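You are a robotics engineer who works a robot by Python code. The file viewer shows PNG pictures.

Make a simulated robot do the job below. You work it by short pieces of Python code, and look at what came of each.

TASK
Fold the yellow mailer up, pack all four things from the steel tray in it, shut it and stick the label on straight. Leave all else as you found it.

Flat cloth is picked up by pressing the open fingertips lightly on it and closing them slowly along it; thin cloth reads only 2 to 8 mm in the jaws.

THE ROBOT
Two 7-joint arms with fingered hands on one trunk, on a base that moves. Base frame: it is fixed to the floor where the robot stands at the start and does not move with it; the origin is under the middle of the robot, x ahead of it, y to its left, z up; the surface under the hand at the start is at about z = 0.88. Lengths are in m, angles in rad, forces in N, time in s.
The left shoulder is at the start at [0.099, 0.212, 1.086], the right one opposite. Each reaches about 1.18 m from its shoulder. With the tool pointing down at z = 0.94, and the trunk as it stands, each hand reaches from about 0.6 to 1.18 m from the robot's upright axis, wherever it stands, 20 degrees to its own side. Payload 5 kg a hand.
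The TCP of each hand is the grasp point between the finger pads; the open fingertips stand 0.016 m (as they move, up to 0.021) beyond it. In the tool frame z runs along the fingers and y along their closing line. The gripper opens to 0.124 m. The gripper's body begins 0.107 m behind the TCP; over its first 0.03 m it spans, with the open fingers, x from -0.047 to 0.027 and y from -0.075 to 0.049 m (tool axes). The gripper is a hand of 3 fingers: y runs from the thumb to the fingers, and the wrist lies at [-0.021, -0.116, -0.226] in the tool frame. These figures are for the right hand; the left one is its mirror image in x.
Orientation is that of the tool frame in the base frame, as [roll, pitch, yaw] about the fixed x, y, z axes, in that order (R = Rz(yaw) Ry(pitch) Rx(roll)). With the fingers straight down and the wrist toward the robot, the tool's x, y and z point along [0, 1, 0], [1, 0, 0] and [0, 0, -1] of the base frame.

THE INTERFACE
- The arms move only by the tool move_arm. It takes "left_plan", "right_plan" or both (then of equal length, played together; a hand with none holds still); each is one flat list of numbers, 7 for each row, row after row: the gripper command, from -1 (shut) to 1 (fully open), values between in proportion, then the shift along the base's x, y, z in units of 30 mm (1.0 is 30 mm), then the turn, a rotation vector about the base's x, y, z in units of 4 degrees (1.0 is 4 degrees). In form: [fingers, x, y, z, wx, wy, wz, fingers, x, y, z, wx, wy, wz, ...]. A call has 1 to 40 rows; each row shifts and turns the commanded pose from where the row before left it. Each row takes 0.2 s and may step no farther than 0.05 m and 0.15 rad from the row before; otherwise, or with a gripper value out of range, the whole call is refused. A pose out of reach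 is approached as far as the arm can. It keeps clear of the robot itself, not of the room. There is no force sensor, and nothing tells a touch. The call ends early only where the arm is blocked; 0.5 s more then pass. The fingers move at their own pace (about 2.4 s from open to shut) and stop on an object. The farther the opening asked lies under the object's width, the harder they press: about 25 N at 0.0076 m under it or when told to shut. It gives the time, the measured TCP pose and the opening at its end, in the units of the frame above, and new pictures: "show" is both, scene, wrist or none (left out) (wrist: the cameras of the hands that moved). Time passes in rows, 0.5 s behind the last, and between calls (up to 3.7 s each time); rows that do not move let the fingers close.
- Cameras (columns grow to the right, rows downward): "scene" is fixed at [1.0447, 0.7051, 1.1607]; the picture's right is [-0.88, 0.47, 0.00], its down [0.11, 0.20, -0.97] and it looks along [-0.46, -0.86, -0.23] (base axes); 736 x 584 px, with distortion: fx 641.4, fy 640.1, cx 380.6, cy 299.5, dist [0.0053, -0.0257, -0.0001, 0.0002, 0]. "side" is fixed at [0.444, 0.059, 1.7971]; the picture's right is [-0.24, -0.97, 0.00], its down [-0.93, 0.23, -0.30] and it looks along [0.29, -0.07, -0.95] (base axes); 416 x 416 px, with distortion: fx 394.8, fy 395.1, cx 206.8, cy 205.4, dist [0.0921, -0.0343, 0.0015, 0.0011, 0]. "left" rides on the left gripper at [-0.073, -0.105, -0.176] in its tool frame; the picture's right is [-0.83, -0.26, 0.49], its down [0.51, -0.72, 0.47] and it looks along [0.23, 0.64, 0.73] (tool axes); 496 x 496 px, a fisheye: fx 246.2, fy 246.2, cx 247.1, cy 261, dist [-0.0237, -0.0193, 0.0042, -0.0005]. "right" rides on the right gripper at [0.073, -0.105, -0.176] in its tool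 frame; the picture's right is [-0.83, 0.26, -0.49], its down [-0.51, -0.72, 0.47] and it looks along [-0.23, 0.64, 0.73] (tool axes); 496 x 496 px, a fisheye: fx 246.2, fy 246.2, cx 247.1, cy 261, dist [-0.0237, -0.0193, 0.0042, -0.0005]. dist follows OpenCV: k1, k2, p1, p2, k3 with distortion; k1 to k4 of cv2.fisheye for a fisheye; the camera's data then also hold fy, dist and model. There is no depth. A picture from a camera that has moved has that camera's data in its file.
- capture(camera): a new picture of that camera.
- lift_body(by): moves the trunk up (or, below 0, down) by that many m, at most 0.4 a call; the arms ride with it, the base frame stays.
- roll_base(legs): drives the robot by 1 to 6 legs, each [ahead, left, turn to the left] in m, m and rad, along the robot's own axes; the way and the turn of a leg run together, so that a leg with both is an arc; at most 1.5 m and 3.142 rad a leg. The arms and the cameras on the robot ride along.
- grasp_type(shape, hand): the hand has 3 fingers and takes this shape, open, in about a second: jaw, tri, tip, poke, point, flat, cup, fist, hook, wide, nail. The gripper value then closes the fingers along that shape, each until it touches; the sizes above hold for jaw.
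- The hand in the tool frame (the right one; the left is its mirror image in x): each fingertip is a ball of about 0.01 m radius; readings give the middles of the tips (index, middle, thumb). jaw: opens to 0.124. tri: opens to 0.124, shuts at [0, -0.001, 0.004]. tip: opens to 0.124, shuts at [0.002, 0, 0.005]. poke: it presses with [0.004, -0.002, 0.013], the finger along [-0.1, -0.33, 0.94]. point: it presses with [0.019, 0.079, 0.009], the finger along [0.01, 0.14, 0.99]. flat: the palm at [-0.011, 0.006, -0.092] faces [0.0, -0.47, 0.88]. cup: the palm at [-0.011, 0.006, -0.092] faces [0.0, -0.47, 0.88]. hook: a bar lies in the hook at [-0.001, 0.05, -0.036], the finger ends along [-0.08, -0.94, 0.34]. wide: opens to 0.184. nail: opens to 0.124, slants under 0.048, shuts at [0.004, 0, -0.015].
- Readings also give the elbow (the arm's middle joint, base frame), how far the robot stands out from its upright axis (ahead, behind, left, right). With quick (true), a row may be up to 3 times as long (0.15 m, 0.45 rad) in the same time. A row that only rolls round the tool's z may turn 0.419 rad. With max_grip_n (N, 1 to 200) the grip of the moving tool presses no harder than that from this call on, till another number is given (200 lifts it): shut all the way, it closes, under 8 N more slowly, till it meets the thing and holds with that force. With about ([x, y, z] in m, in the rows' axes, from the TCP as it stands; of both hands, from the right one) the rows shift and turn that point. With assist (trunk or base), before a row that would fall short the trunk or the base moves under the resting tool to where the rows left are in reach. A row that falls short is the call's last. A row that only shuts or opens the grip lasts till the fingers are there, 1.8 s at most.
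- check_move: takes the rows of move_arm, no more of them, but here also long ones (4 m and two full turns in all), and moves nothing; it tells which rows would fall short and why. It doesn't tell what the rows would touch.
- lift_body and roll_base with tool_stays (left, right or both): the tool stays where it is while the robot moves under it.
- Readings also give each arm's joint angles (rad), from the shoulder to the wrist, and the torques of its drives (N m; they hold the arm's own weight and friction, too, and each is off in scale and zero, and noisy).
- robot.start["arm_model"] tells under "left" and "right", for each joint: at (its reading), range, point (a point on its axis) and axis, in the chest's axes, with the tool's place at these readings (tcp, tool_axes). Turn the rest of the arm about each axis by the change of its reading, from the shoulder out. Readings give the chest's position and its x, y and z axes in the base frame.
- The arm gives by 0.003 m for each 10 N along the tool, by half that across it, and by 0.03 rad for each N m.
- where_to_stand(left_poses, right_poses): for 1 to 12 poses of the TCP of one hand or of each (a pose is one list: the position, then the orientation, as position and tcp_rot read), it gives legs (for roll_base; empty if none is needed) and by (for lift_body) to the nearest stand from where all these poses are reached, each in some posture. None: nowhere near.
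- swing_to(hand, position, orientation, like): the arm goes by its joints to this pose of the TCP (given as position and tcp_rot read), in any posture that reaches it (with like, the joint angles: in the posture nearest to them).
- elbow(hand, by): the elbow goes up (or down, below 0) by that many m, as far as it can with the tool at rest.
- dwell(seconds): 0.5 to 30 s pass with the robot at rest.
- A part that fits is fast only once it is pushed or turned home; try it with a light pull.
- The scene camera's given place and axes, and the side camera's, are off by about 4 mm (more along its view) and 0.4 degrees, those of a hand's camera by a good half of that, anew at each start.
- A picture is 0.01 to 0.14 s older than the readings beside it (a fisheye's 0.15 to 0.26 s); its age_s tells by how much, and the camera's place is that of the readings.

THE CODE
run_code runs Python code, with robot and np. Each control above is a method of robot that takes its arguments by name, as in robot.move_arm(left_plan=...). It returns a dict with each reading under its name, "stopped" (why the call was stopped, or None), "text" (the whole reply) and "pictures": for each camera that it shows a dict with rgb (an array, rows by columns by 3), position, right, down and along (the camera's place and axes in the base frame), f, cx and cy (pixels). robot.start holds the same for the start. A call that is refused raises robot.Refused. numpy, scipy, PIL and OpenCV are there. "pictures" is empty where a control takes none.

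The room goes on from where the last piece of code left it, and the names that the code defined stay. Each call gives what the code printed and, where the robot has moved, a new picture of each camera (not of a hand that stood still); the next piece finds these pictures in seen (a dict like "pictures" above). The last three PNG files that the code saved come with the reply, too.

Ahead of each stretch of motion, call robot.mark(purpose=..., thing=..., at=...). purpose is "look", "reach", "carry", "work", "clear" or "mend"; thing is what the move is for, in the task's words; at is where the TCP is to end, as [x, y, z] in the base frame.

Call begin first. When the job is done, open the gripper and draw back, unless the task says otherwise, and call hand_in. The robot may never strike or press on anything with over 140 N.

Request:
begin()

```text
The code runs in /workdir/runs/start0.
time_s: 0.0
left_position: [0.6744, 0.3051, 1.0438]
left_tcp_rot: [3.141, 0.001, 1.571]
left_grip_width: 0.1236
left_shape: jaw
left_fingertips: [[-0.0094, 0.0704, 0.004], [0.0154, 0.0711, 0.0046], [0.0006, -0.0715, 0.002]]
left_joint angles: [1.623, 0.855, -0.332, 2.136, 1.026, -1.988, 0.695]
left_joint torques: [31.75, 14.92, 12.83, 1.75, -0.88, 1.33, 0.12]
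left_elbow: [0.3858, 0.5653, 0.9371]
right_position: [0.6556, -0.3192, 1.0223]
right_tcp_rot: [3.14, -0.001, 1.57]
right_grip_width: 0.1235
right_shape: jaw
right_fingertips: [[0.0092, 0.0711, 0.0035], [-0.0162, 0.0714, 0.0043], [0.0001, -0.0723, 0.0022]]
right_joint angles: [1.66, 1.086, -0.499, 2.189, -1.981, 1.77, -2.356]
right_joint torques: [29.92, 13.69, 16.63, 0.83, -1.05, -1.6, 0.06]
right_elbow: [0.3198, -0.6282, 0.9905]
trunk travel left (down, up): [-0.275, 0.288]
robot x, y, heading: [0.0006, 0.0003, 0.001]
stands out: [0.77, 0.297, 0.662, 0.723]
chest position: [0.083, 0.0004, 1.0984]
chest axes: [[0.8074, 0.0, -0.59], [0.0, 1.0, 0.0], [0.59, 0.0, 0.8074]]
at 0 s; pictures: scene, right, left, side
```

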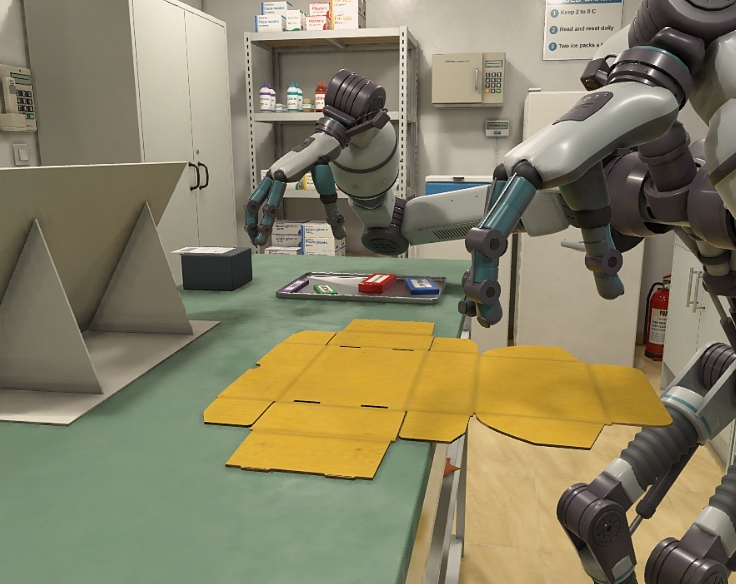

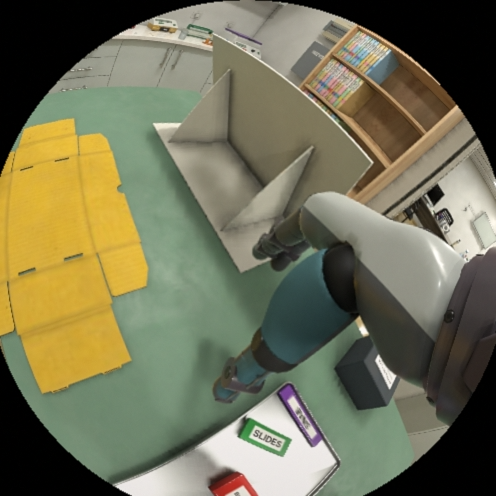

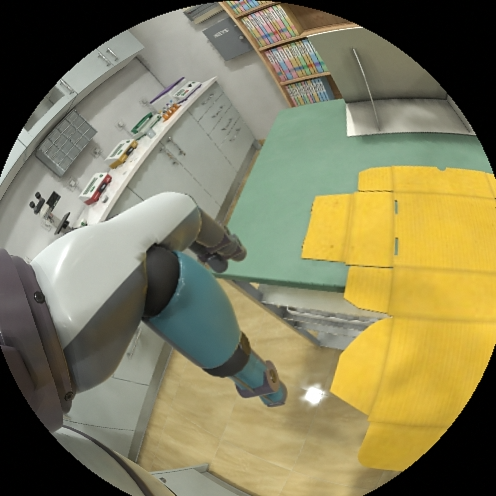

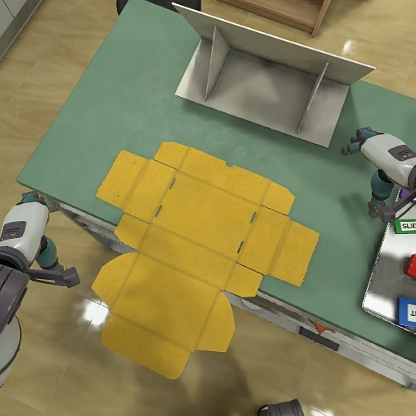

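```python
import numpy as np, cv2
from PIL import Image
st=robot.start
print(st.keys())
for k,v in st.items():
    if k not in('pictures','text'): print(k, v)
for c,p in st['pictures'].items():
    print(c,{k:v for k,v in p.items() if k!='rgb'})
    Image.fromarray(p['rgb']).save(f'start_{c}_raw.png')
def up(rgb,box,s,name):
    x0,y0,x1,y1=box
    im=cv2.resize(rgb[y0:y1,x0:x1],None,fx=s,fy=s,interpolation=cv2.INTER_CUBIC)
    Image.fromarray(im).save(name)
P0=st['pictures']
up(P0['side']['rgb'],(0,0,416,416),3,'a.png')
up(P0['scene']['rgb'],(160,230,700,500),3,'b.png')
up(P0['right']['rgb'],(0,0,496,496),2.5,'c.png')
```

```text
dict_keys(['stopped', 'text', 'time_s', 'left_position', 'left_tcp_rot', 'left_grip_width', 'left_shape', 'left_fingertips', 'left_joint angles', 'left_joint torques', 'left_elbow', 'right_position', 'right_tcp_rot', 'right_grip_width', 'right_shape', 'right_fingertips', 'right_joint angles', 'right_joint torques', 'right_elbow', 'trunk travel left (down, up)', 'robot x, y, heading', 'stands out', 'chest position', 'chest axes', 'pictures', 'arm_model'])
stopped None
time_s 0.0
left_position [0.6744, 0.3051, 1.0438]
left_tcp_rot [3.141, 0.001, 1.571]
left_grip_width 0.1236
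left_shape jaw
left_fingertips [[-0.0094, 0.0704, 0.004], [0.0154, 0.0711, 0.0046], [0.0006, -0.0715, 0.002]]
left_joint angles [1.623, 0.855, -0.332, 2.136, 1.026, -1.988, 0.695]
left_joint torques [31.75, 14.92, 12.83, 1.75, -0.88, 1.33, 0.12]
left_elbow [0.3858, 0.5653, 0.9371]
right_position [0.6556, -0.3192, 1.0223]
right_tcp_rot [3.14, -0.001, 1.57]
right_grip_width 0.1235
right_shape jaw
right_fingertips [[0.0092, 0.0711, 0.0035], [-0.0162, 0.0714, 0.0043], [0.0001, -0.0723, 0.0022]]
right_joint angles [1.66, 1.086, -0.499, 2.189, -1.981, 1.77, -2.356]
right_joint torques [29.92, 13.69, 16.63, 0.83, -1.05, -1.6, 0.06]
right_elbow [0.3198, -0.6282, 0.9905]
trunk travel left (down, up) [-0.275, 0.288]
robot x, y, heading [0.0006, 0.0003, 0.001]
stands out [0.77, 0.297, 0.662, 0.723]
chest position [0.083, 0.0004, 1.0984]
chest axes [[0.8074, 0.0, -0.59], [0.0, 1.0, 0.0], [0.59, 0.0, 0.8074]]
arm_model {'left': {'at': [1.62263, 0.85556, -0.33126, 2.13541, 1.02643, -1.9888, 0.69377], 'range': [[-1.15192, 2.96706], [-0.40143, 2.56563], [-2.56563, 2.56563], [0.03491, 2.51327], [-2.86234, 2.86234], [-2.00713, 2.00713], [-3.00197, 3.00197]], 'point': [[0.02, 0.1279, 0.0], [0.02, 0.2117, 0.0], [0.114, 0.3201, 0.0049], [0.3404, 0.5652, 0.0506], [0.3379, 0.5015, 0.1817], [0.2825, 0.326, 0.419], [0.3351, 0.326, 0.4031]], 'axis': [[0.0, -1.0, 0.0], [-0.0518, 0.0, 0.9987], [-0.6549, -0.7549, -0.0339], [0.7297, -0.6201, -0.2879], [0.1847, 0.5842, -0.7903], [-0.1852, -0.769, -0.6118], [-0.9571, -0.0001, 0.2899]], 'slides': [False, False, False, False, False, False, False], 'tcp': [0.509, 0.3047, 0.3052], 'tool_axes': [[-0.0002, 1.0, -0.0003], [0.8075, 0.0003, 0.5899], [0.5899, -0.0001, -0.8075]]}, 'right': {'at': [1.65911, 1.08577, -0.49829, 2.18812, -1.9806, 1.76976, -2.3555], 'range':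 [[-1.15192, 2.96706], [-0.40143, 2.56563], [-2.56563, 2.56563], [0.03491, 2.51327], [-2.86234, 2.86234], [-2.00713, 2.00713], [-3.00197, 3.00197]], 'point': [[0.02, -0.128, 0.0], [0.02, -0.2117, 0.0], [0.0866, -0.3387, 0.0059], [0.2545, -0.627, 0.0524], [0.2769, -0.5502, 0.1744], [0.2803, -0.3418, 0.3906], [0.3329, -0.3418, 0.3747]], 'axis': [[0.0, -1.0, 0.0], [0.0883, 0.0, -0.9961], [0.4644, -0.8847, 0.0412], [-0.8162, -0.4095, 0.4075], [0.0114, 0.6938, 0.7201], [-0.2046, 0.7065, -0.6775], [0.9572, -0.0003, -0.2893]], 'slides': [False, False, False, False, False, False, False], 'tcp': [0.5069, -0.3206, 0.2769], 'tool_axes': [[0.0002, 1.0, -0.0002], [0.8071, 0.0, 0.5904], [0.5904, -0.0003, -0.8071]]}}
scene {'position': array([1.0447, 0.7051, 1.1607]), 'right': array([-0.8833,  0.4688,  0.    ]), 'down': array([ 0.1066,  0.2008, -0.9738]), 'along': array([-0.4565, -0.8602, -0.2273]), 'f': 641.4, 'cx': 380.6, 'cy': 299.5, 'fy': 640.1, 'dist': array([ 0.0053, -0.0257, -0.0001,  0.0002,  0.    ]), 'model': 'radial', 'age_s': 0.07}
right {'position': array([ 0.5505, -0.2481,  1.1974]), 'right': array([ 0.2589, -0.83  ,  0.4941]), 'down': array([-0.7211, -0.5064, -0.4728]), 'along': array([ 0.6427, -0.2338, -0.7296]), 'f': 246.2, 'cx': 247.1, 'cy': 261.0, 'fy': 246.2, 'dist': array([-0.0237, -0.0193,  0.0042, -0.0005]), 'model': 'fisheye', 'age_s': 0.252}
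left {'position': array([0.5677, 0.2316, 1.2198]), 'right': array([-0.2618, -0.8302, -0.4923]), 'down': array([-0.7221,  0.5069, -0.4707]), 'along': array([ 0.6403,  0.2322, -0.7322]), 'f': 246.2, 'cx': 247.1, 'cy': 261.0, 'fy': 246.2, 'dist': array([-0.0237, -0.0193,  0.0042, -0.0005]), 'model': 'fisheye', 'age_s': 0.191}
side {'position': array([0.444 , 0.059 , 1.7971]), 'right': array([-0.241 , -0.9705,  0.    ]), 'down': array([-0.9262,  0.23  , -0.2988]), 'along': array([ 0.29  , -0.072 , -0.9543]), 'f': 394.8, 'cx': 206.8, 'cy': 205.4, 'fy': 395.1, 'dist': array([ 0.0921, -0.0343,  0.0015,  0.0011,  0.    ]), 'model': 'radial', 'age_s': 0.1}
at 0 s; pictures: a.png, b.png, c.png
```

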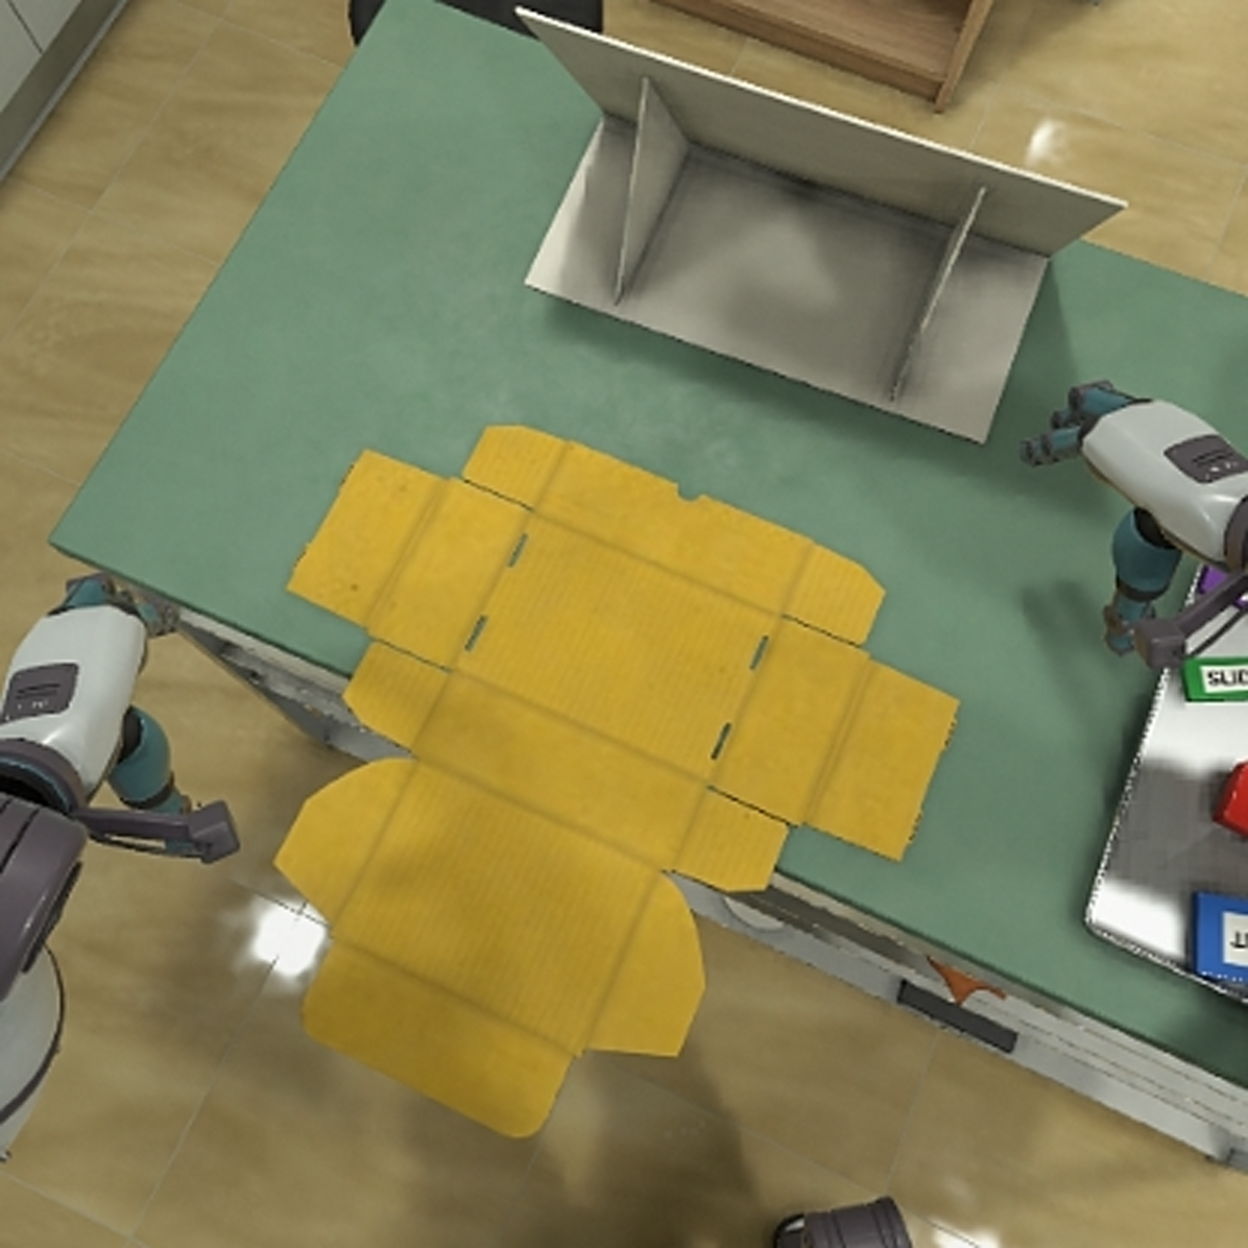

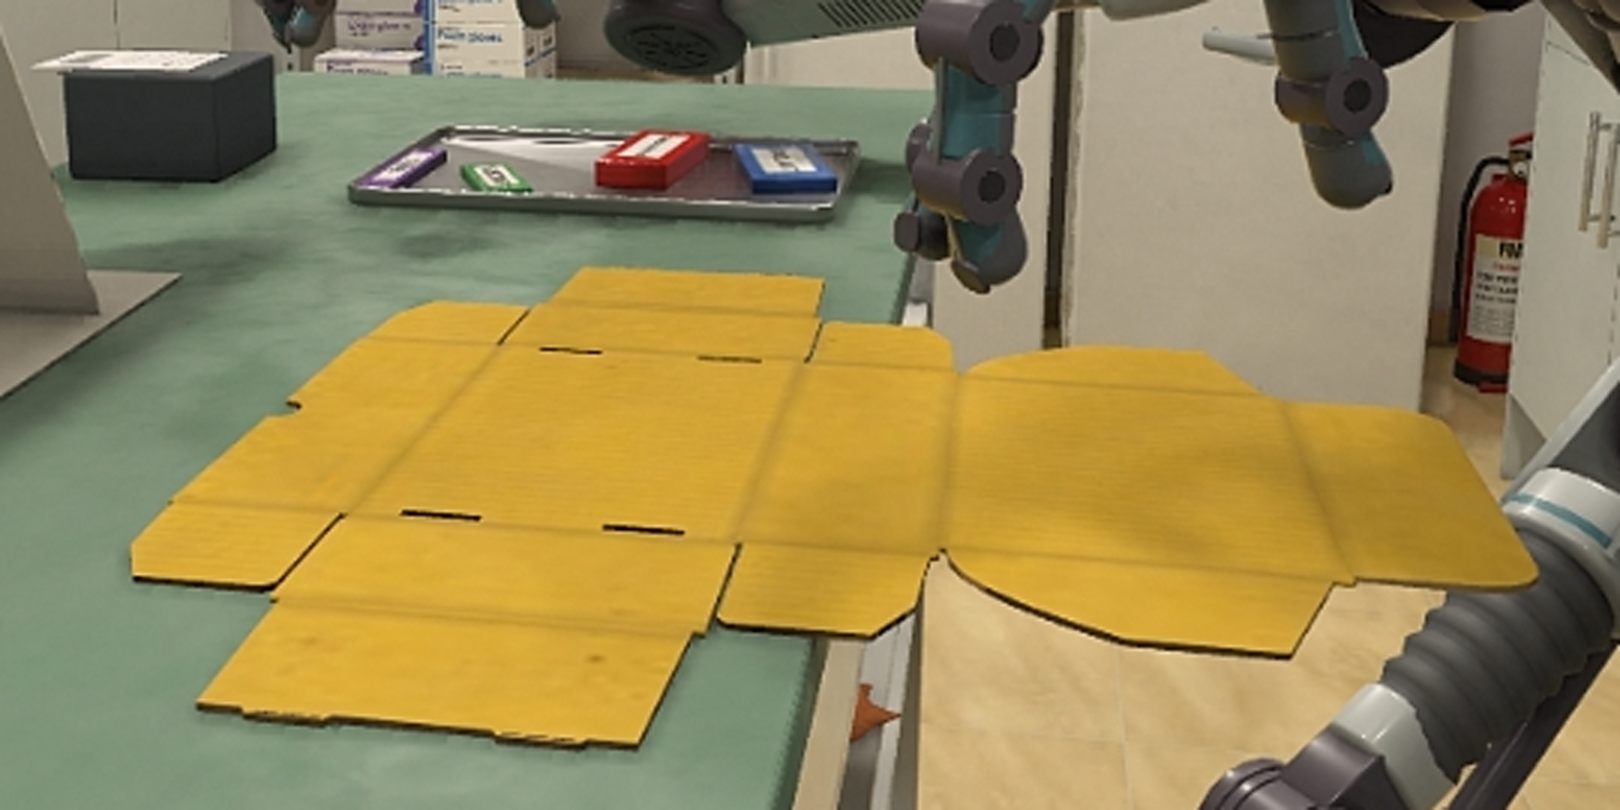

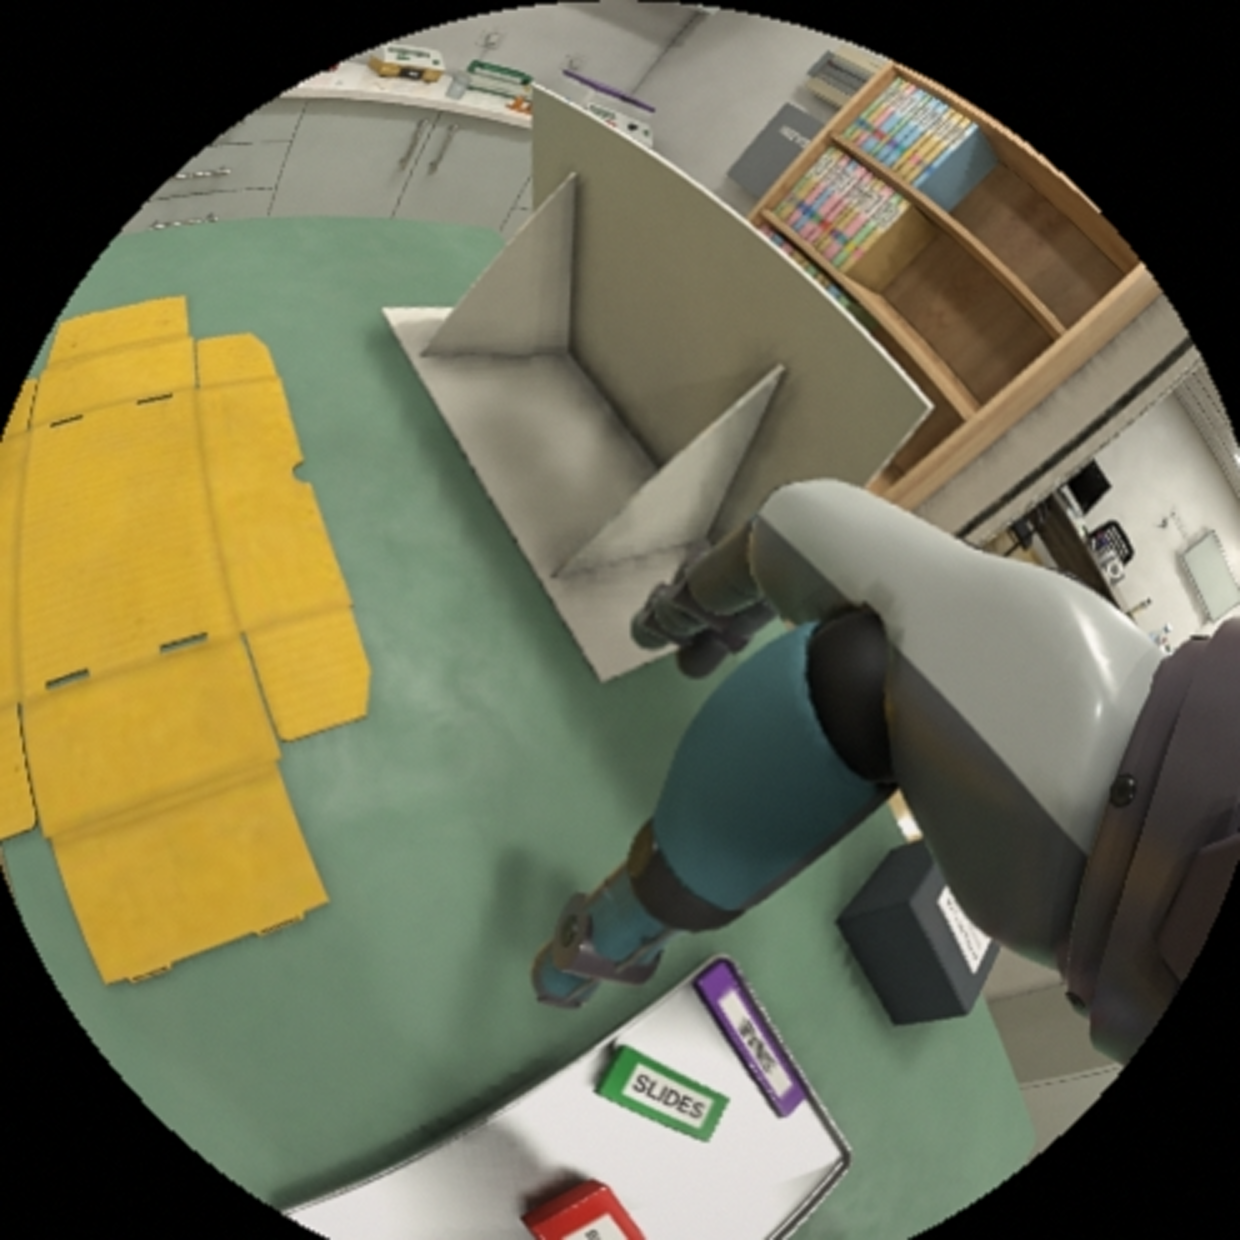

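```python
lib = r'''
import numpy as np, cv2
from PIL import Image
from scipy.spatial.transform import Rotation as Rot
def K(c): return np.array([[c['f'],0,c['cx']],[0,c.get('fy',c['f']),c['cy']],[0,0,1.]])
def Rc(c):
    M=np.array([c['right'],c['down'],c['along']],float)
    u,s,vt=np.linalg.svd(M); return u@vt
def proj(c,P):
    P=np.asarray(P,float); sh=P.shape[:-1]; Q=(P.reshape(-1,3)-np.asarray(c['position']))@Rc(c).T
    d=np.asarray(c['dist'])
    if c['model']=='fisheye':
        r=np.hypot(Q[:,0],Q[:,1])+1e-12; th=np.arctan2(r,Q[:,2])
        td=th*(1+d[0]*th**2+d[1]*th**4+d[2]*th**6+d[3]*th**8)
        x=Q[:,0]/r*td; y=Q[:,1]/r*td
    else:
        a=Q[:,0]/Q[:,2]; b=Q[:,1]/Q[:,2]; r2=a*a+b*b
        bad=(Q[:,2]<0.01)|(r2>1.2)
        k=1+d[0]*r2+d[1]*r2**2+d[4]*r2**3
        x=a*k+2*d[2]*a*b+d[3]*(r2+2*a*a); y=b*k+d[2]*(r2+2*b*b)+2*d[3]*a*b
        x[bad]=-99; y[bad]=-99
    return np.stack([c['cx']+c['f']*x,c['cy']+c.get('fy',c['f'])*y],-1).reshape(sh+(2,))
def ray(c,uv):
    uv=np.asarray(uv,float); d=np.asarray(c['dist'])
    if c['model']=='fisheye':
        x=(uv[0]-c['cx'])/c['f']; y=(uv[1]-c['cy'])/c['fy']; td=np.hypot(x,y)+1e-12; th=td
        for i in range(30): th=td/(1+d[0]*th**2+d[1]*th**4+d[2]*th**6+d[3]*th**8)
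        v=np.array([x/td*np.sin(th),y/td*np.sin(th),np.cos(th)])
    else:
        p=cv2.undistortPoints(uv.reshape(1,1,2),K(c),d).ravel(); v=np.array([p[0],p[1],1]); v/=np.linalg.norm(v)
    return Rc(c).T@v
def onz(c,uv,z):
    r=ray(c,uv); p=np.asarray(c['position']); return p+r*(z-p[2])/r[2]
def onplane(c,uv,p0,n):
    r=ray(c,uv); p=np.asarray(c['position']); return p+r*(np.dot(np.asarray(p0)-p,n))/np.dot(r,n)
def tri(obs):
    A=np.zeros((3,3)); b=np.zeros(3)
    for c,uv in obs:
        r=ray(c,uv); M=np.eye(3)-np.outer(r,r); A+=M; b+=M@np.asarray(c['position'])
    X=np.linalg.solve(A,b)
    return X,[np.round(proj(c,X)-np.asarray(uv),1) for c,uv in obs]
def crop(rgb,box,s,name=None,grid=0):
    x0,y0,x1,y1=[int(t) for t in box]
    x0=max(x0,0);y0=max(y0,0)
    im=cv2.resize(np.ascontiguousarray(rgb[y0:y1,x0:x1]),None,fx=s,fy=s,interpolation=cv2.INTER_CUBIC)
    if grid:
        for x in range((x0//grid+1)*grid,x1,grid):
            X=int((x-x0+.5)*s); cv2.line(im,(X,0),(X,10),(255,0,0),1); cv2.putText(im,str(x),(X-12,22),0,0.4,(255,0,0),1)
        for y in range((y0//grid+1)*grid,y1,grid):
            Y=int((y-y0+.5)*s); cv2.line(im,(0,Y),(10,Y),(255,0,0),1); cv2.putText(im,str(y),(12,Y+4),0,0.4,(255,0,0),1)
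    if name: Image.fromarray(im).save(name)
    return im
def ortho(c,z,xr,yr,res=0.0008,name=None,grid=0.05,T=None):
    # picture up = +x, picture left = +y ; T maps local pts to base
    xs=np.arange(xr[1],xr[0],-res); ys=np.arange(yr[1],yr[0],-res)
    X,Y=np.meshgrid(xs,ys,indexing='ij'); P=np.stack([X,Y,np.full_like(X,z)],-1)
    if T is not None: P=T(P)
    uv=proj(c,P).astype(np.float32)
    im=cv2.remap(c['rgb'],uv[...,0],uv[...,1],cv2.INTER_CUBIC)
    if grid:
        ov=im.copy()
        for x in np.arange(np.ceil(xr[0]/grid)*grid,xr[1],grid):
            r=int(round((xr[1]-x)/res)); cv2.line(ov,(0,r),(im.shape[1],r),(0,0,255),1); cv2.putText(im,'%.2f'%x,(2,r-2),0,0.4,(255,0,0),1); cv2.putText(ov,'%.2f'%x,(2,r-2),0,0.4,(255,0,0),1)
        for y in np.arange(np.ceil(yr[0]/grid)*grid,yr[1],grid):
            q=int(round((yr[1]-y)/res)); cv2.line(ov,(q,0),(q,im.shape[0]),(0,0,255),1); cv2.putText(im,'%.2f'%y,(q+2,12),0,0.4,(255,0,0),1); cv2.putText(ov,'%.2f'%y,(q+2,12),0,0.4,(255,0,0),1)
        im=cv2.addWeighted(im,0.75,ov,0.25,0)
    if name: Image.fromarray(im).save(name)
    return im
'''
open('lib.py','w').write(lib); exec(lib)
np.set_printoptions(precision=4,suppress=True,linewidth=160)
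ortho(P0['side'],0.882,(0.3,1.2),(-0.6,0.45),0.0008,'a.png');
ortho(P0['scene'],0.882,(0.3,1.2),(-0.6,0.45),0.0008,'b.png');
ortho(P0['right'],0.882,(0.3,1.2),(-0.7,0.35),0.0008,'c.png');
```

```text
at 0 s; pictures: a.png, b.png, c.png
```

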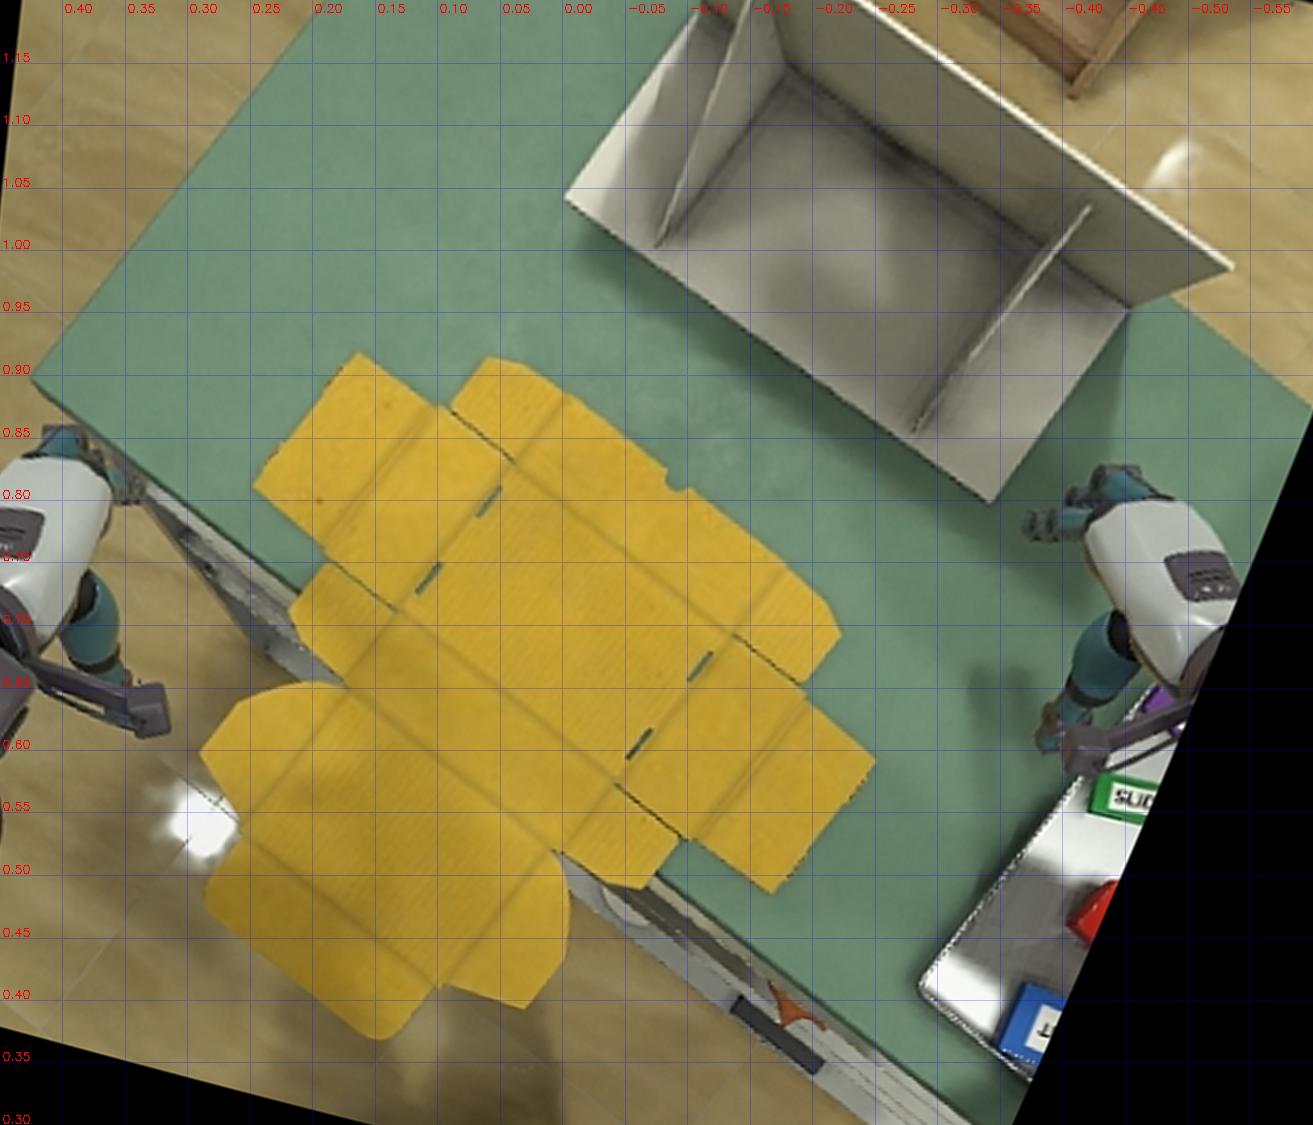

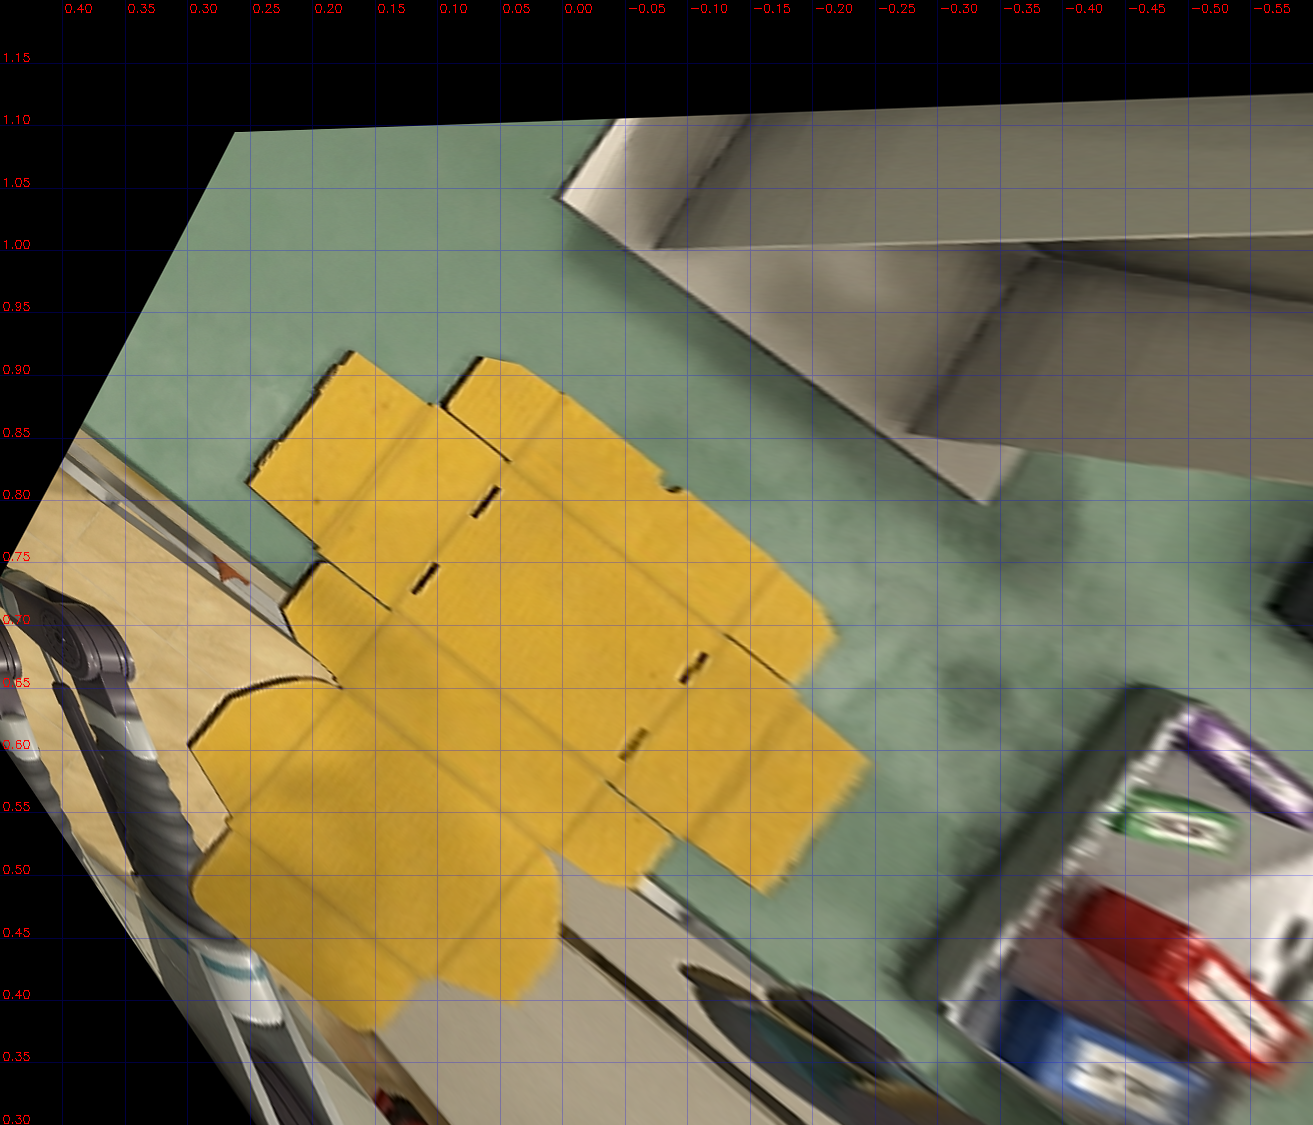

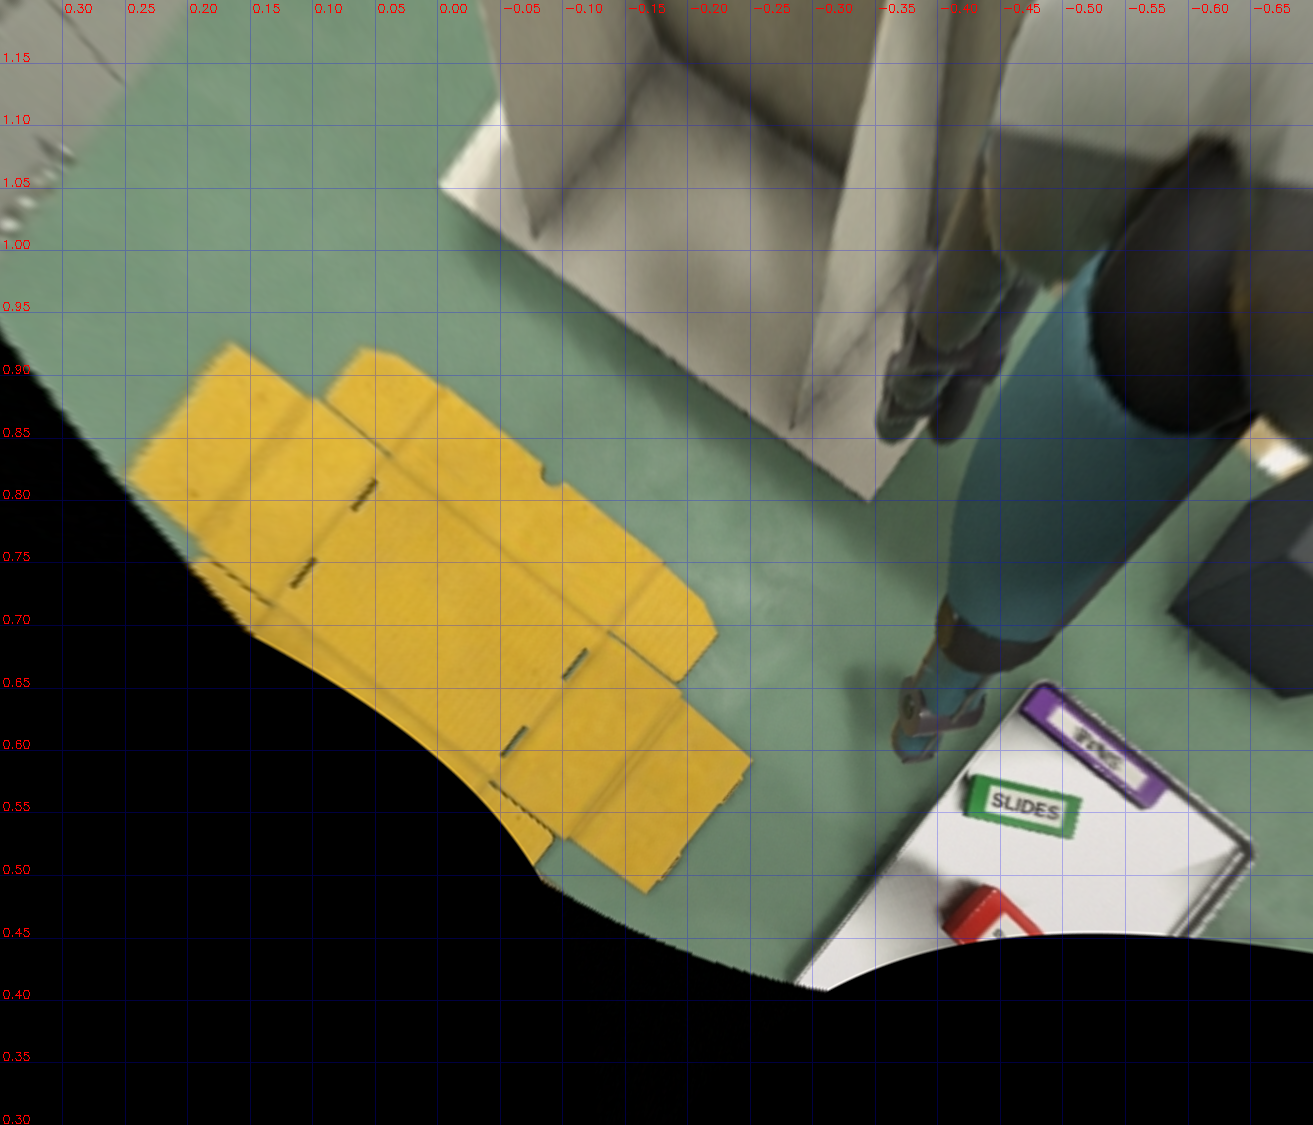

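```python
def avg(cam,n=4):
    L=[robot.capture(camera=cam)['pictures'][cam] for i in range(n)]
    c=dict(L[-1]); c['rgb']=np.mean([l['rgb'].astype(float) for l in L],0).round().astype(np.uint8); return c
r=robot.capture(camera='scene'); print(r.keys(), r['text'])
A0={k:avg(k,3) for k in ('scene','side','left','right')}
class Fr:
    def __init__(s,x,y,deg): s.o=np.array([x,y,0.]); s.deg=deg; s.R=Rot.from_euler('z',deg,degrees=True).as_matrix()
    def __call__(s,P): return np.asarray(P,float)@s.R.T+s.o
    def inv(s,P): return (np.asarray(P,float)-s.o)@s.R
B=Fr(0.702,-0.002,-38.4)
ortho(A0['side'],0.882,(-0.40,0.18),(-0.29,0.29),0.0005,'a.png',T=B);
ortho(A0['left'],0.882,(-0.40,0.18),(-0.29,0.29),0.0005,'b.png',T=B);
ortho(A0['scene'],0.882,(-0.40,0.18),(-0.29,0.29),0.0005,'c.png',T=B);
```

```text
dict_keys(['stopped', 'text', 'taken', 'pictures']) taken
at 0 s; pictures: a.png, b.png, c.png
```

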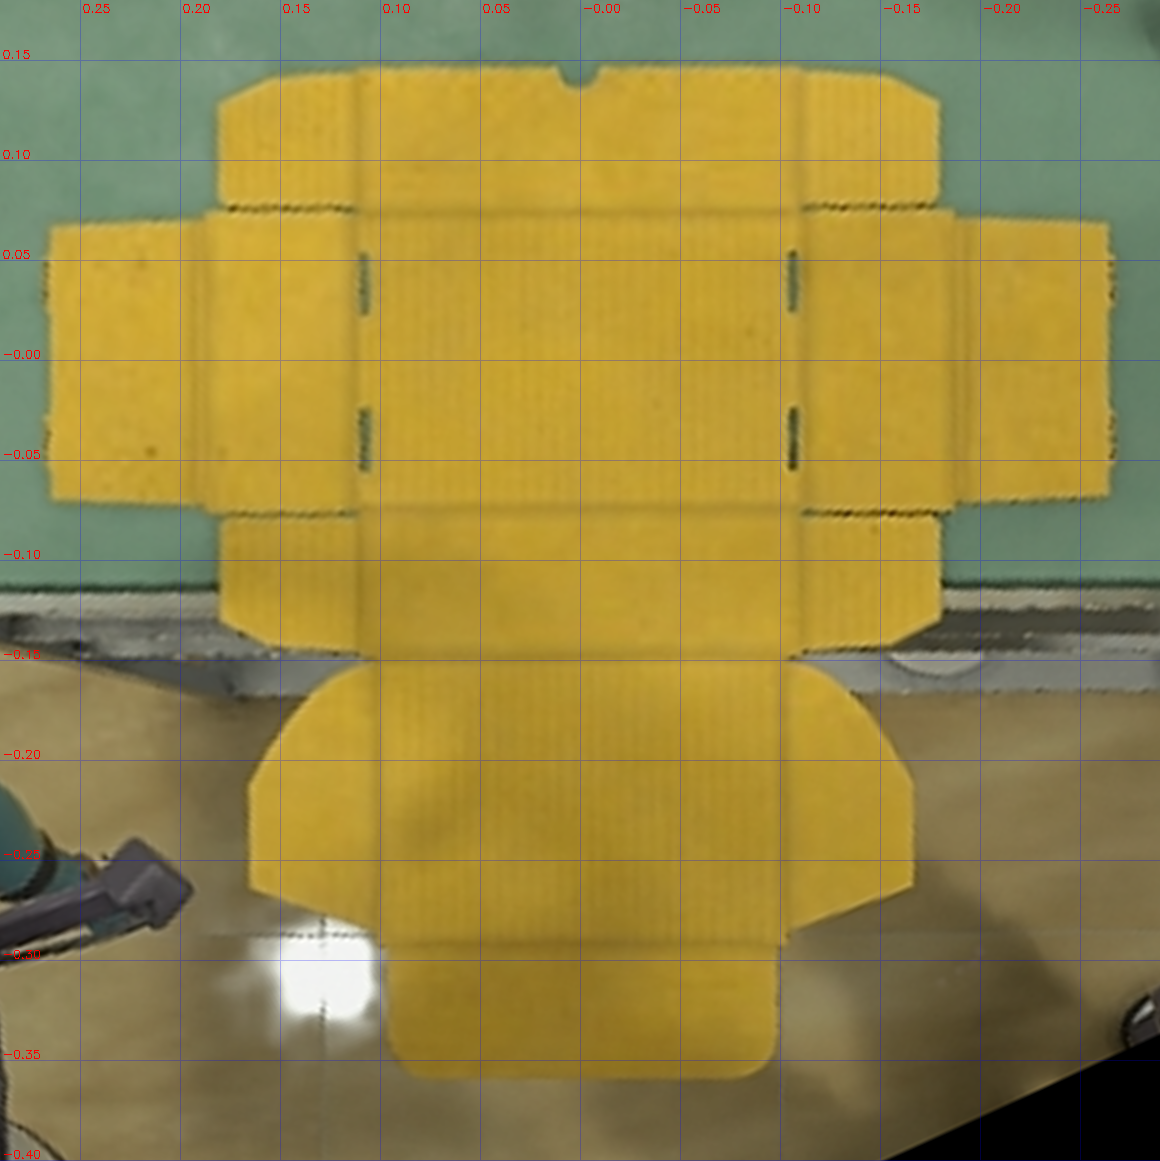

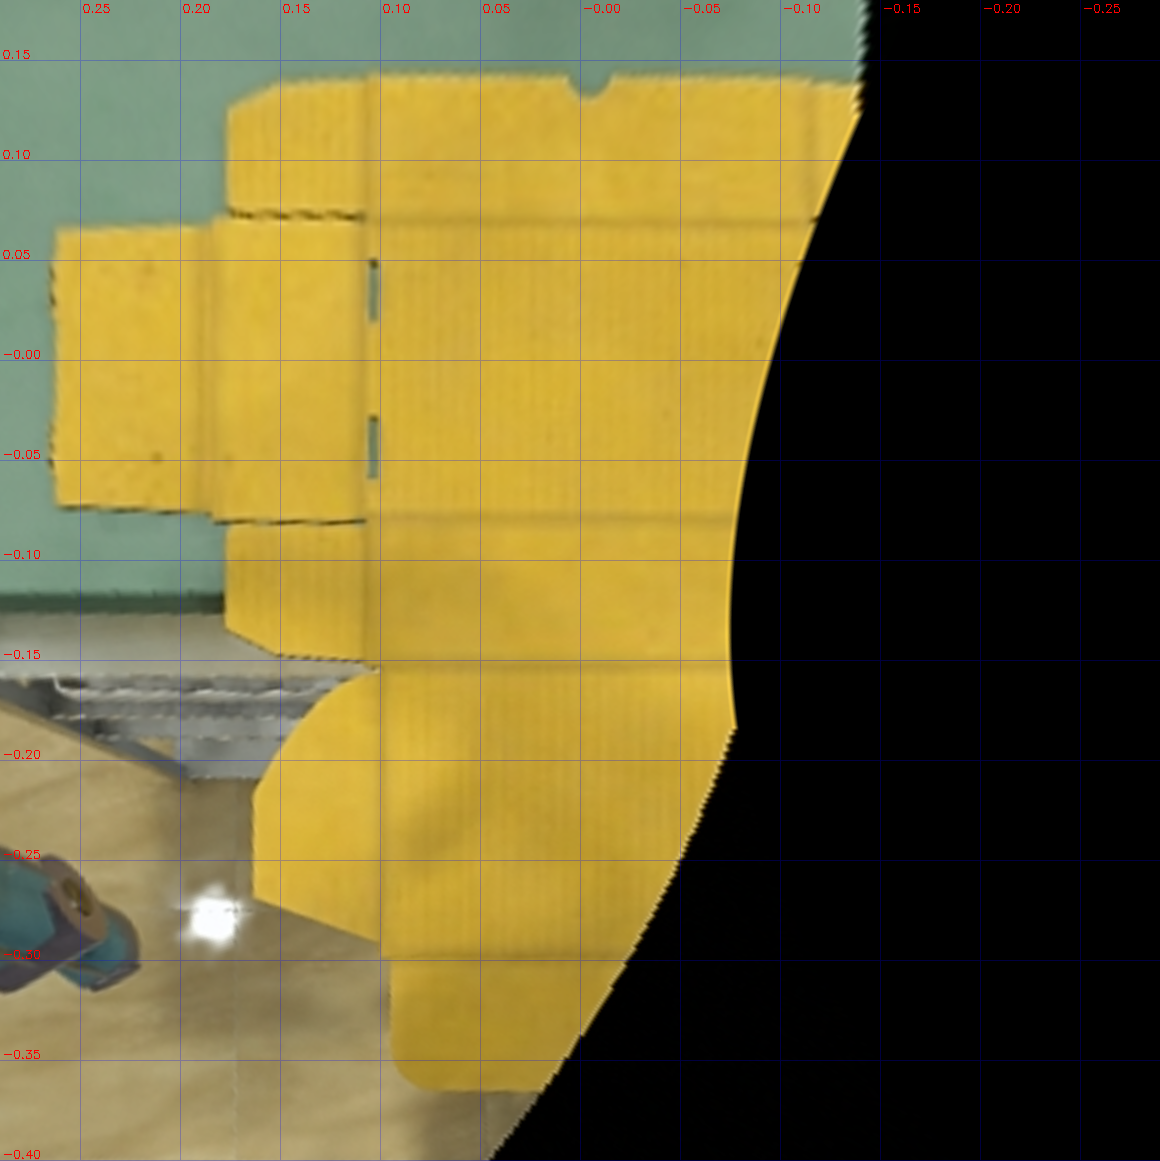

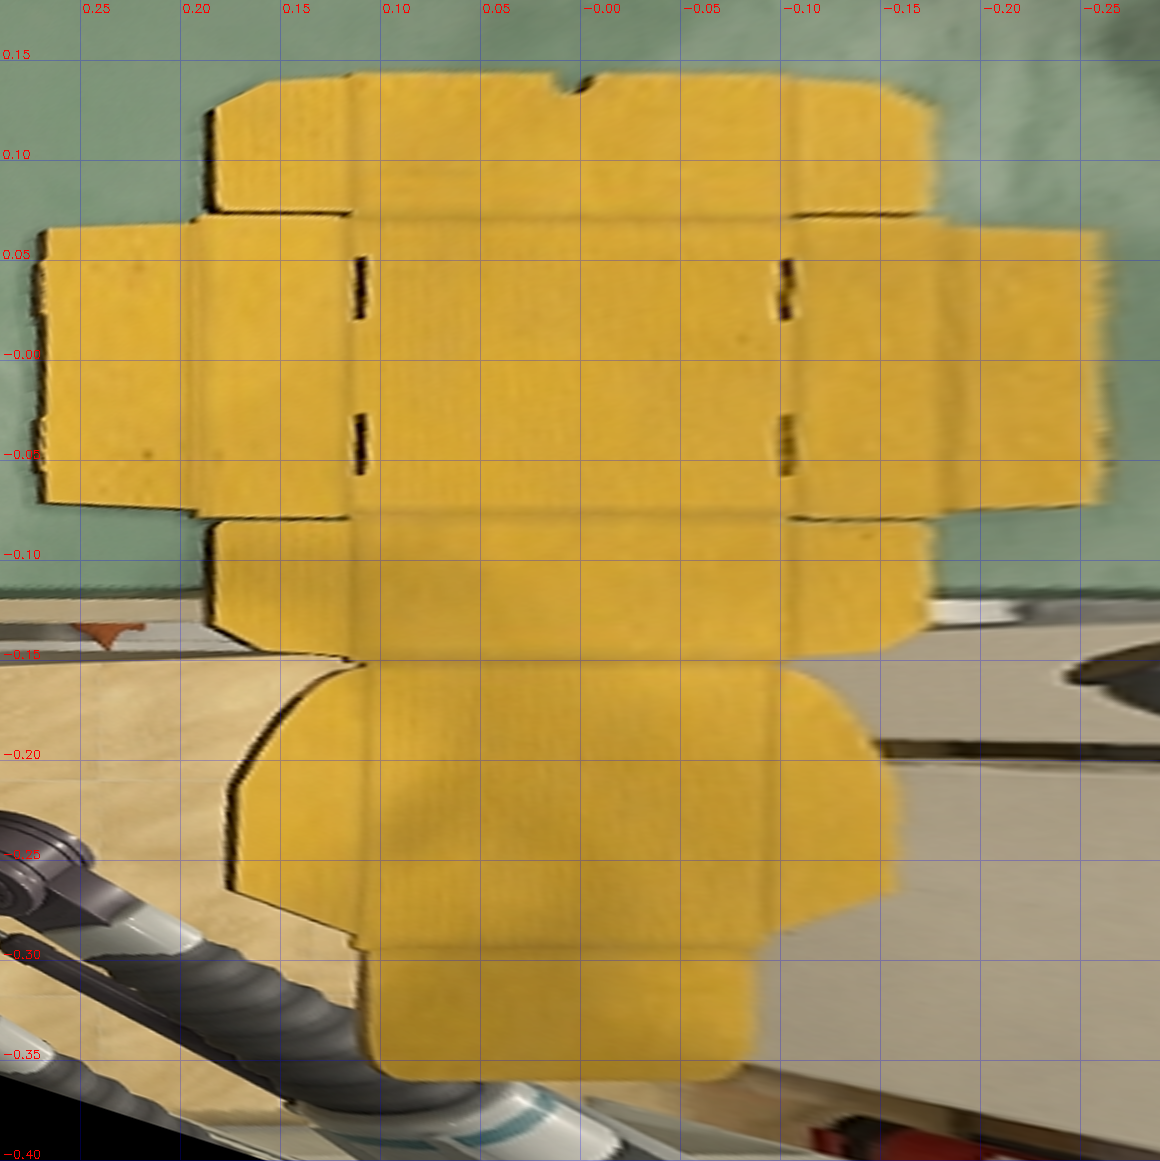

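```python
A0['scene']=avg('scene',8)
crop(A0['scene']['rgb'],(440,140,660,340),6,'a.png',grid=20);
crop(A0['scene']['rgb'],(210,400,480,495),6,'b.png',grid=20);
crop(A0['scene']['rgb'],(160,130,460,320),5,'c.png',grid=20);
```

```text
at 0 s; pictures: a.png, b.png, c.png
```

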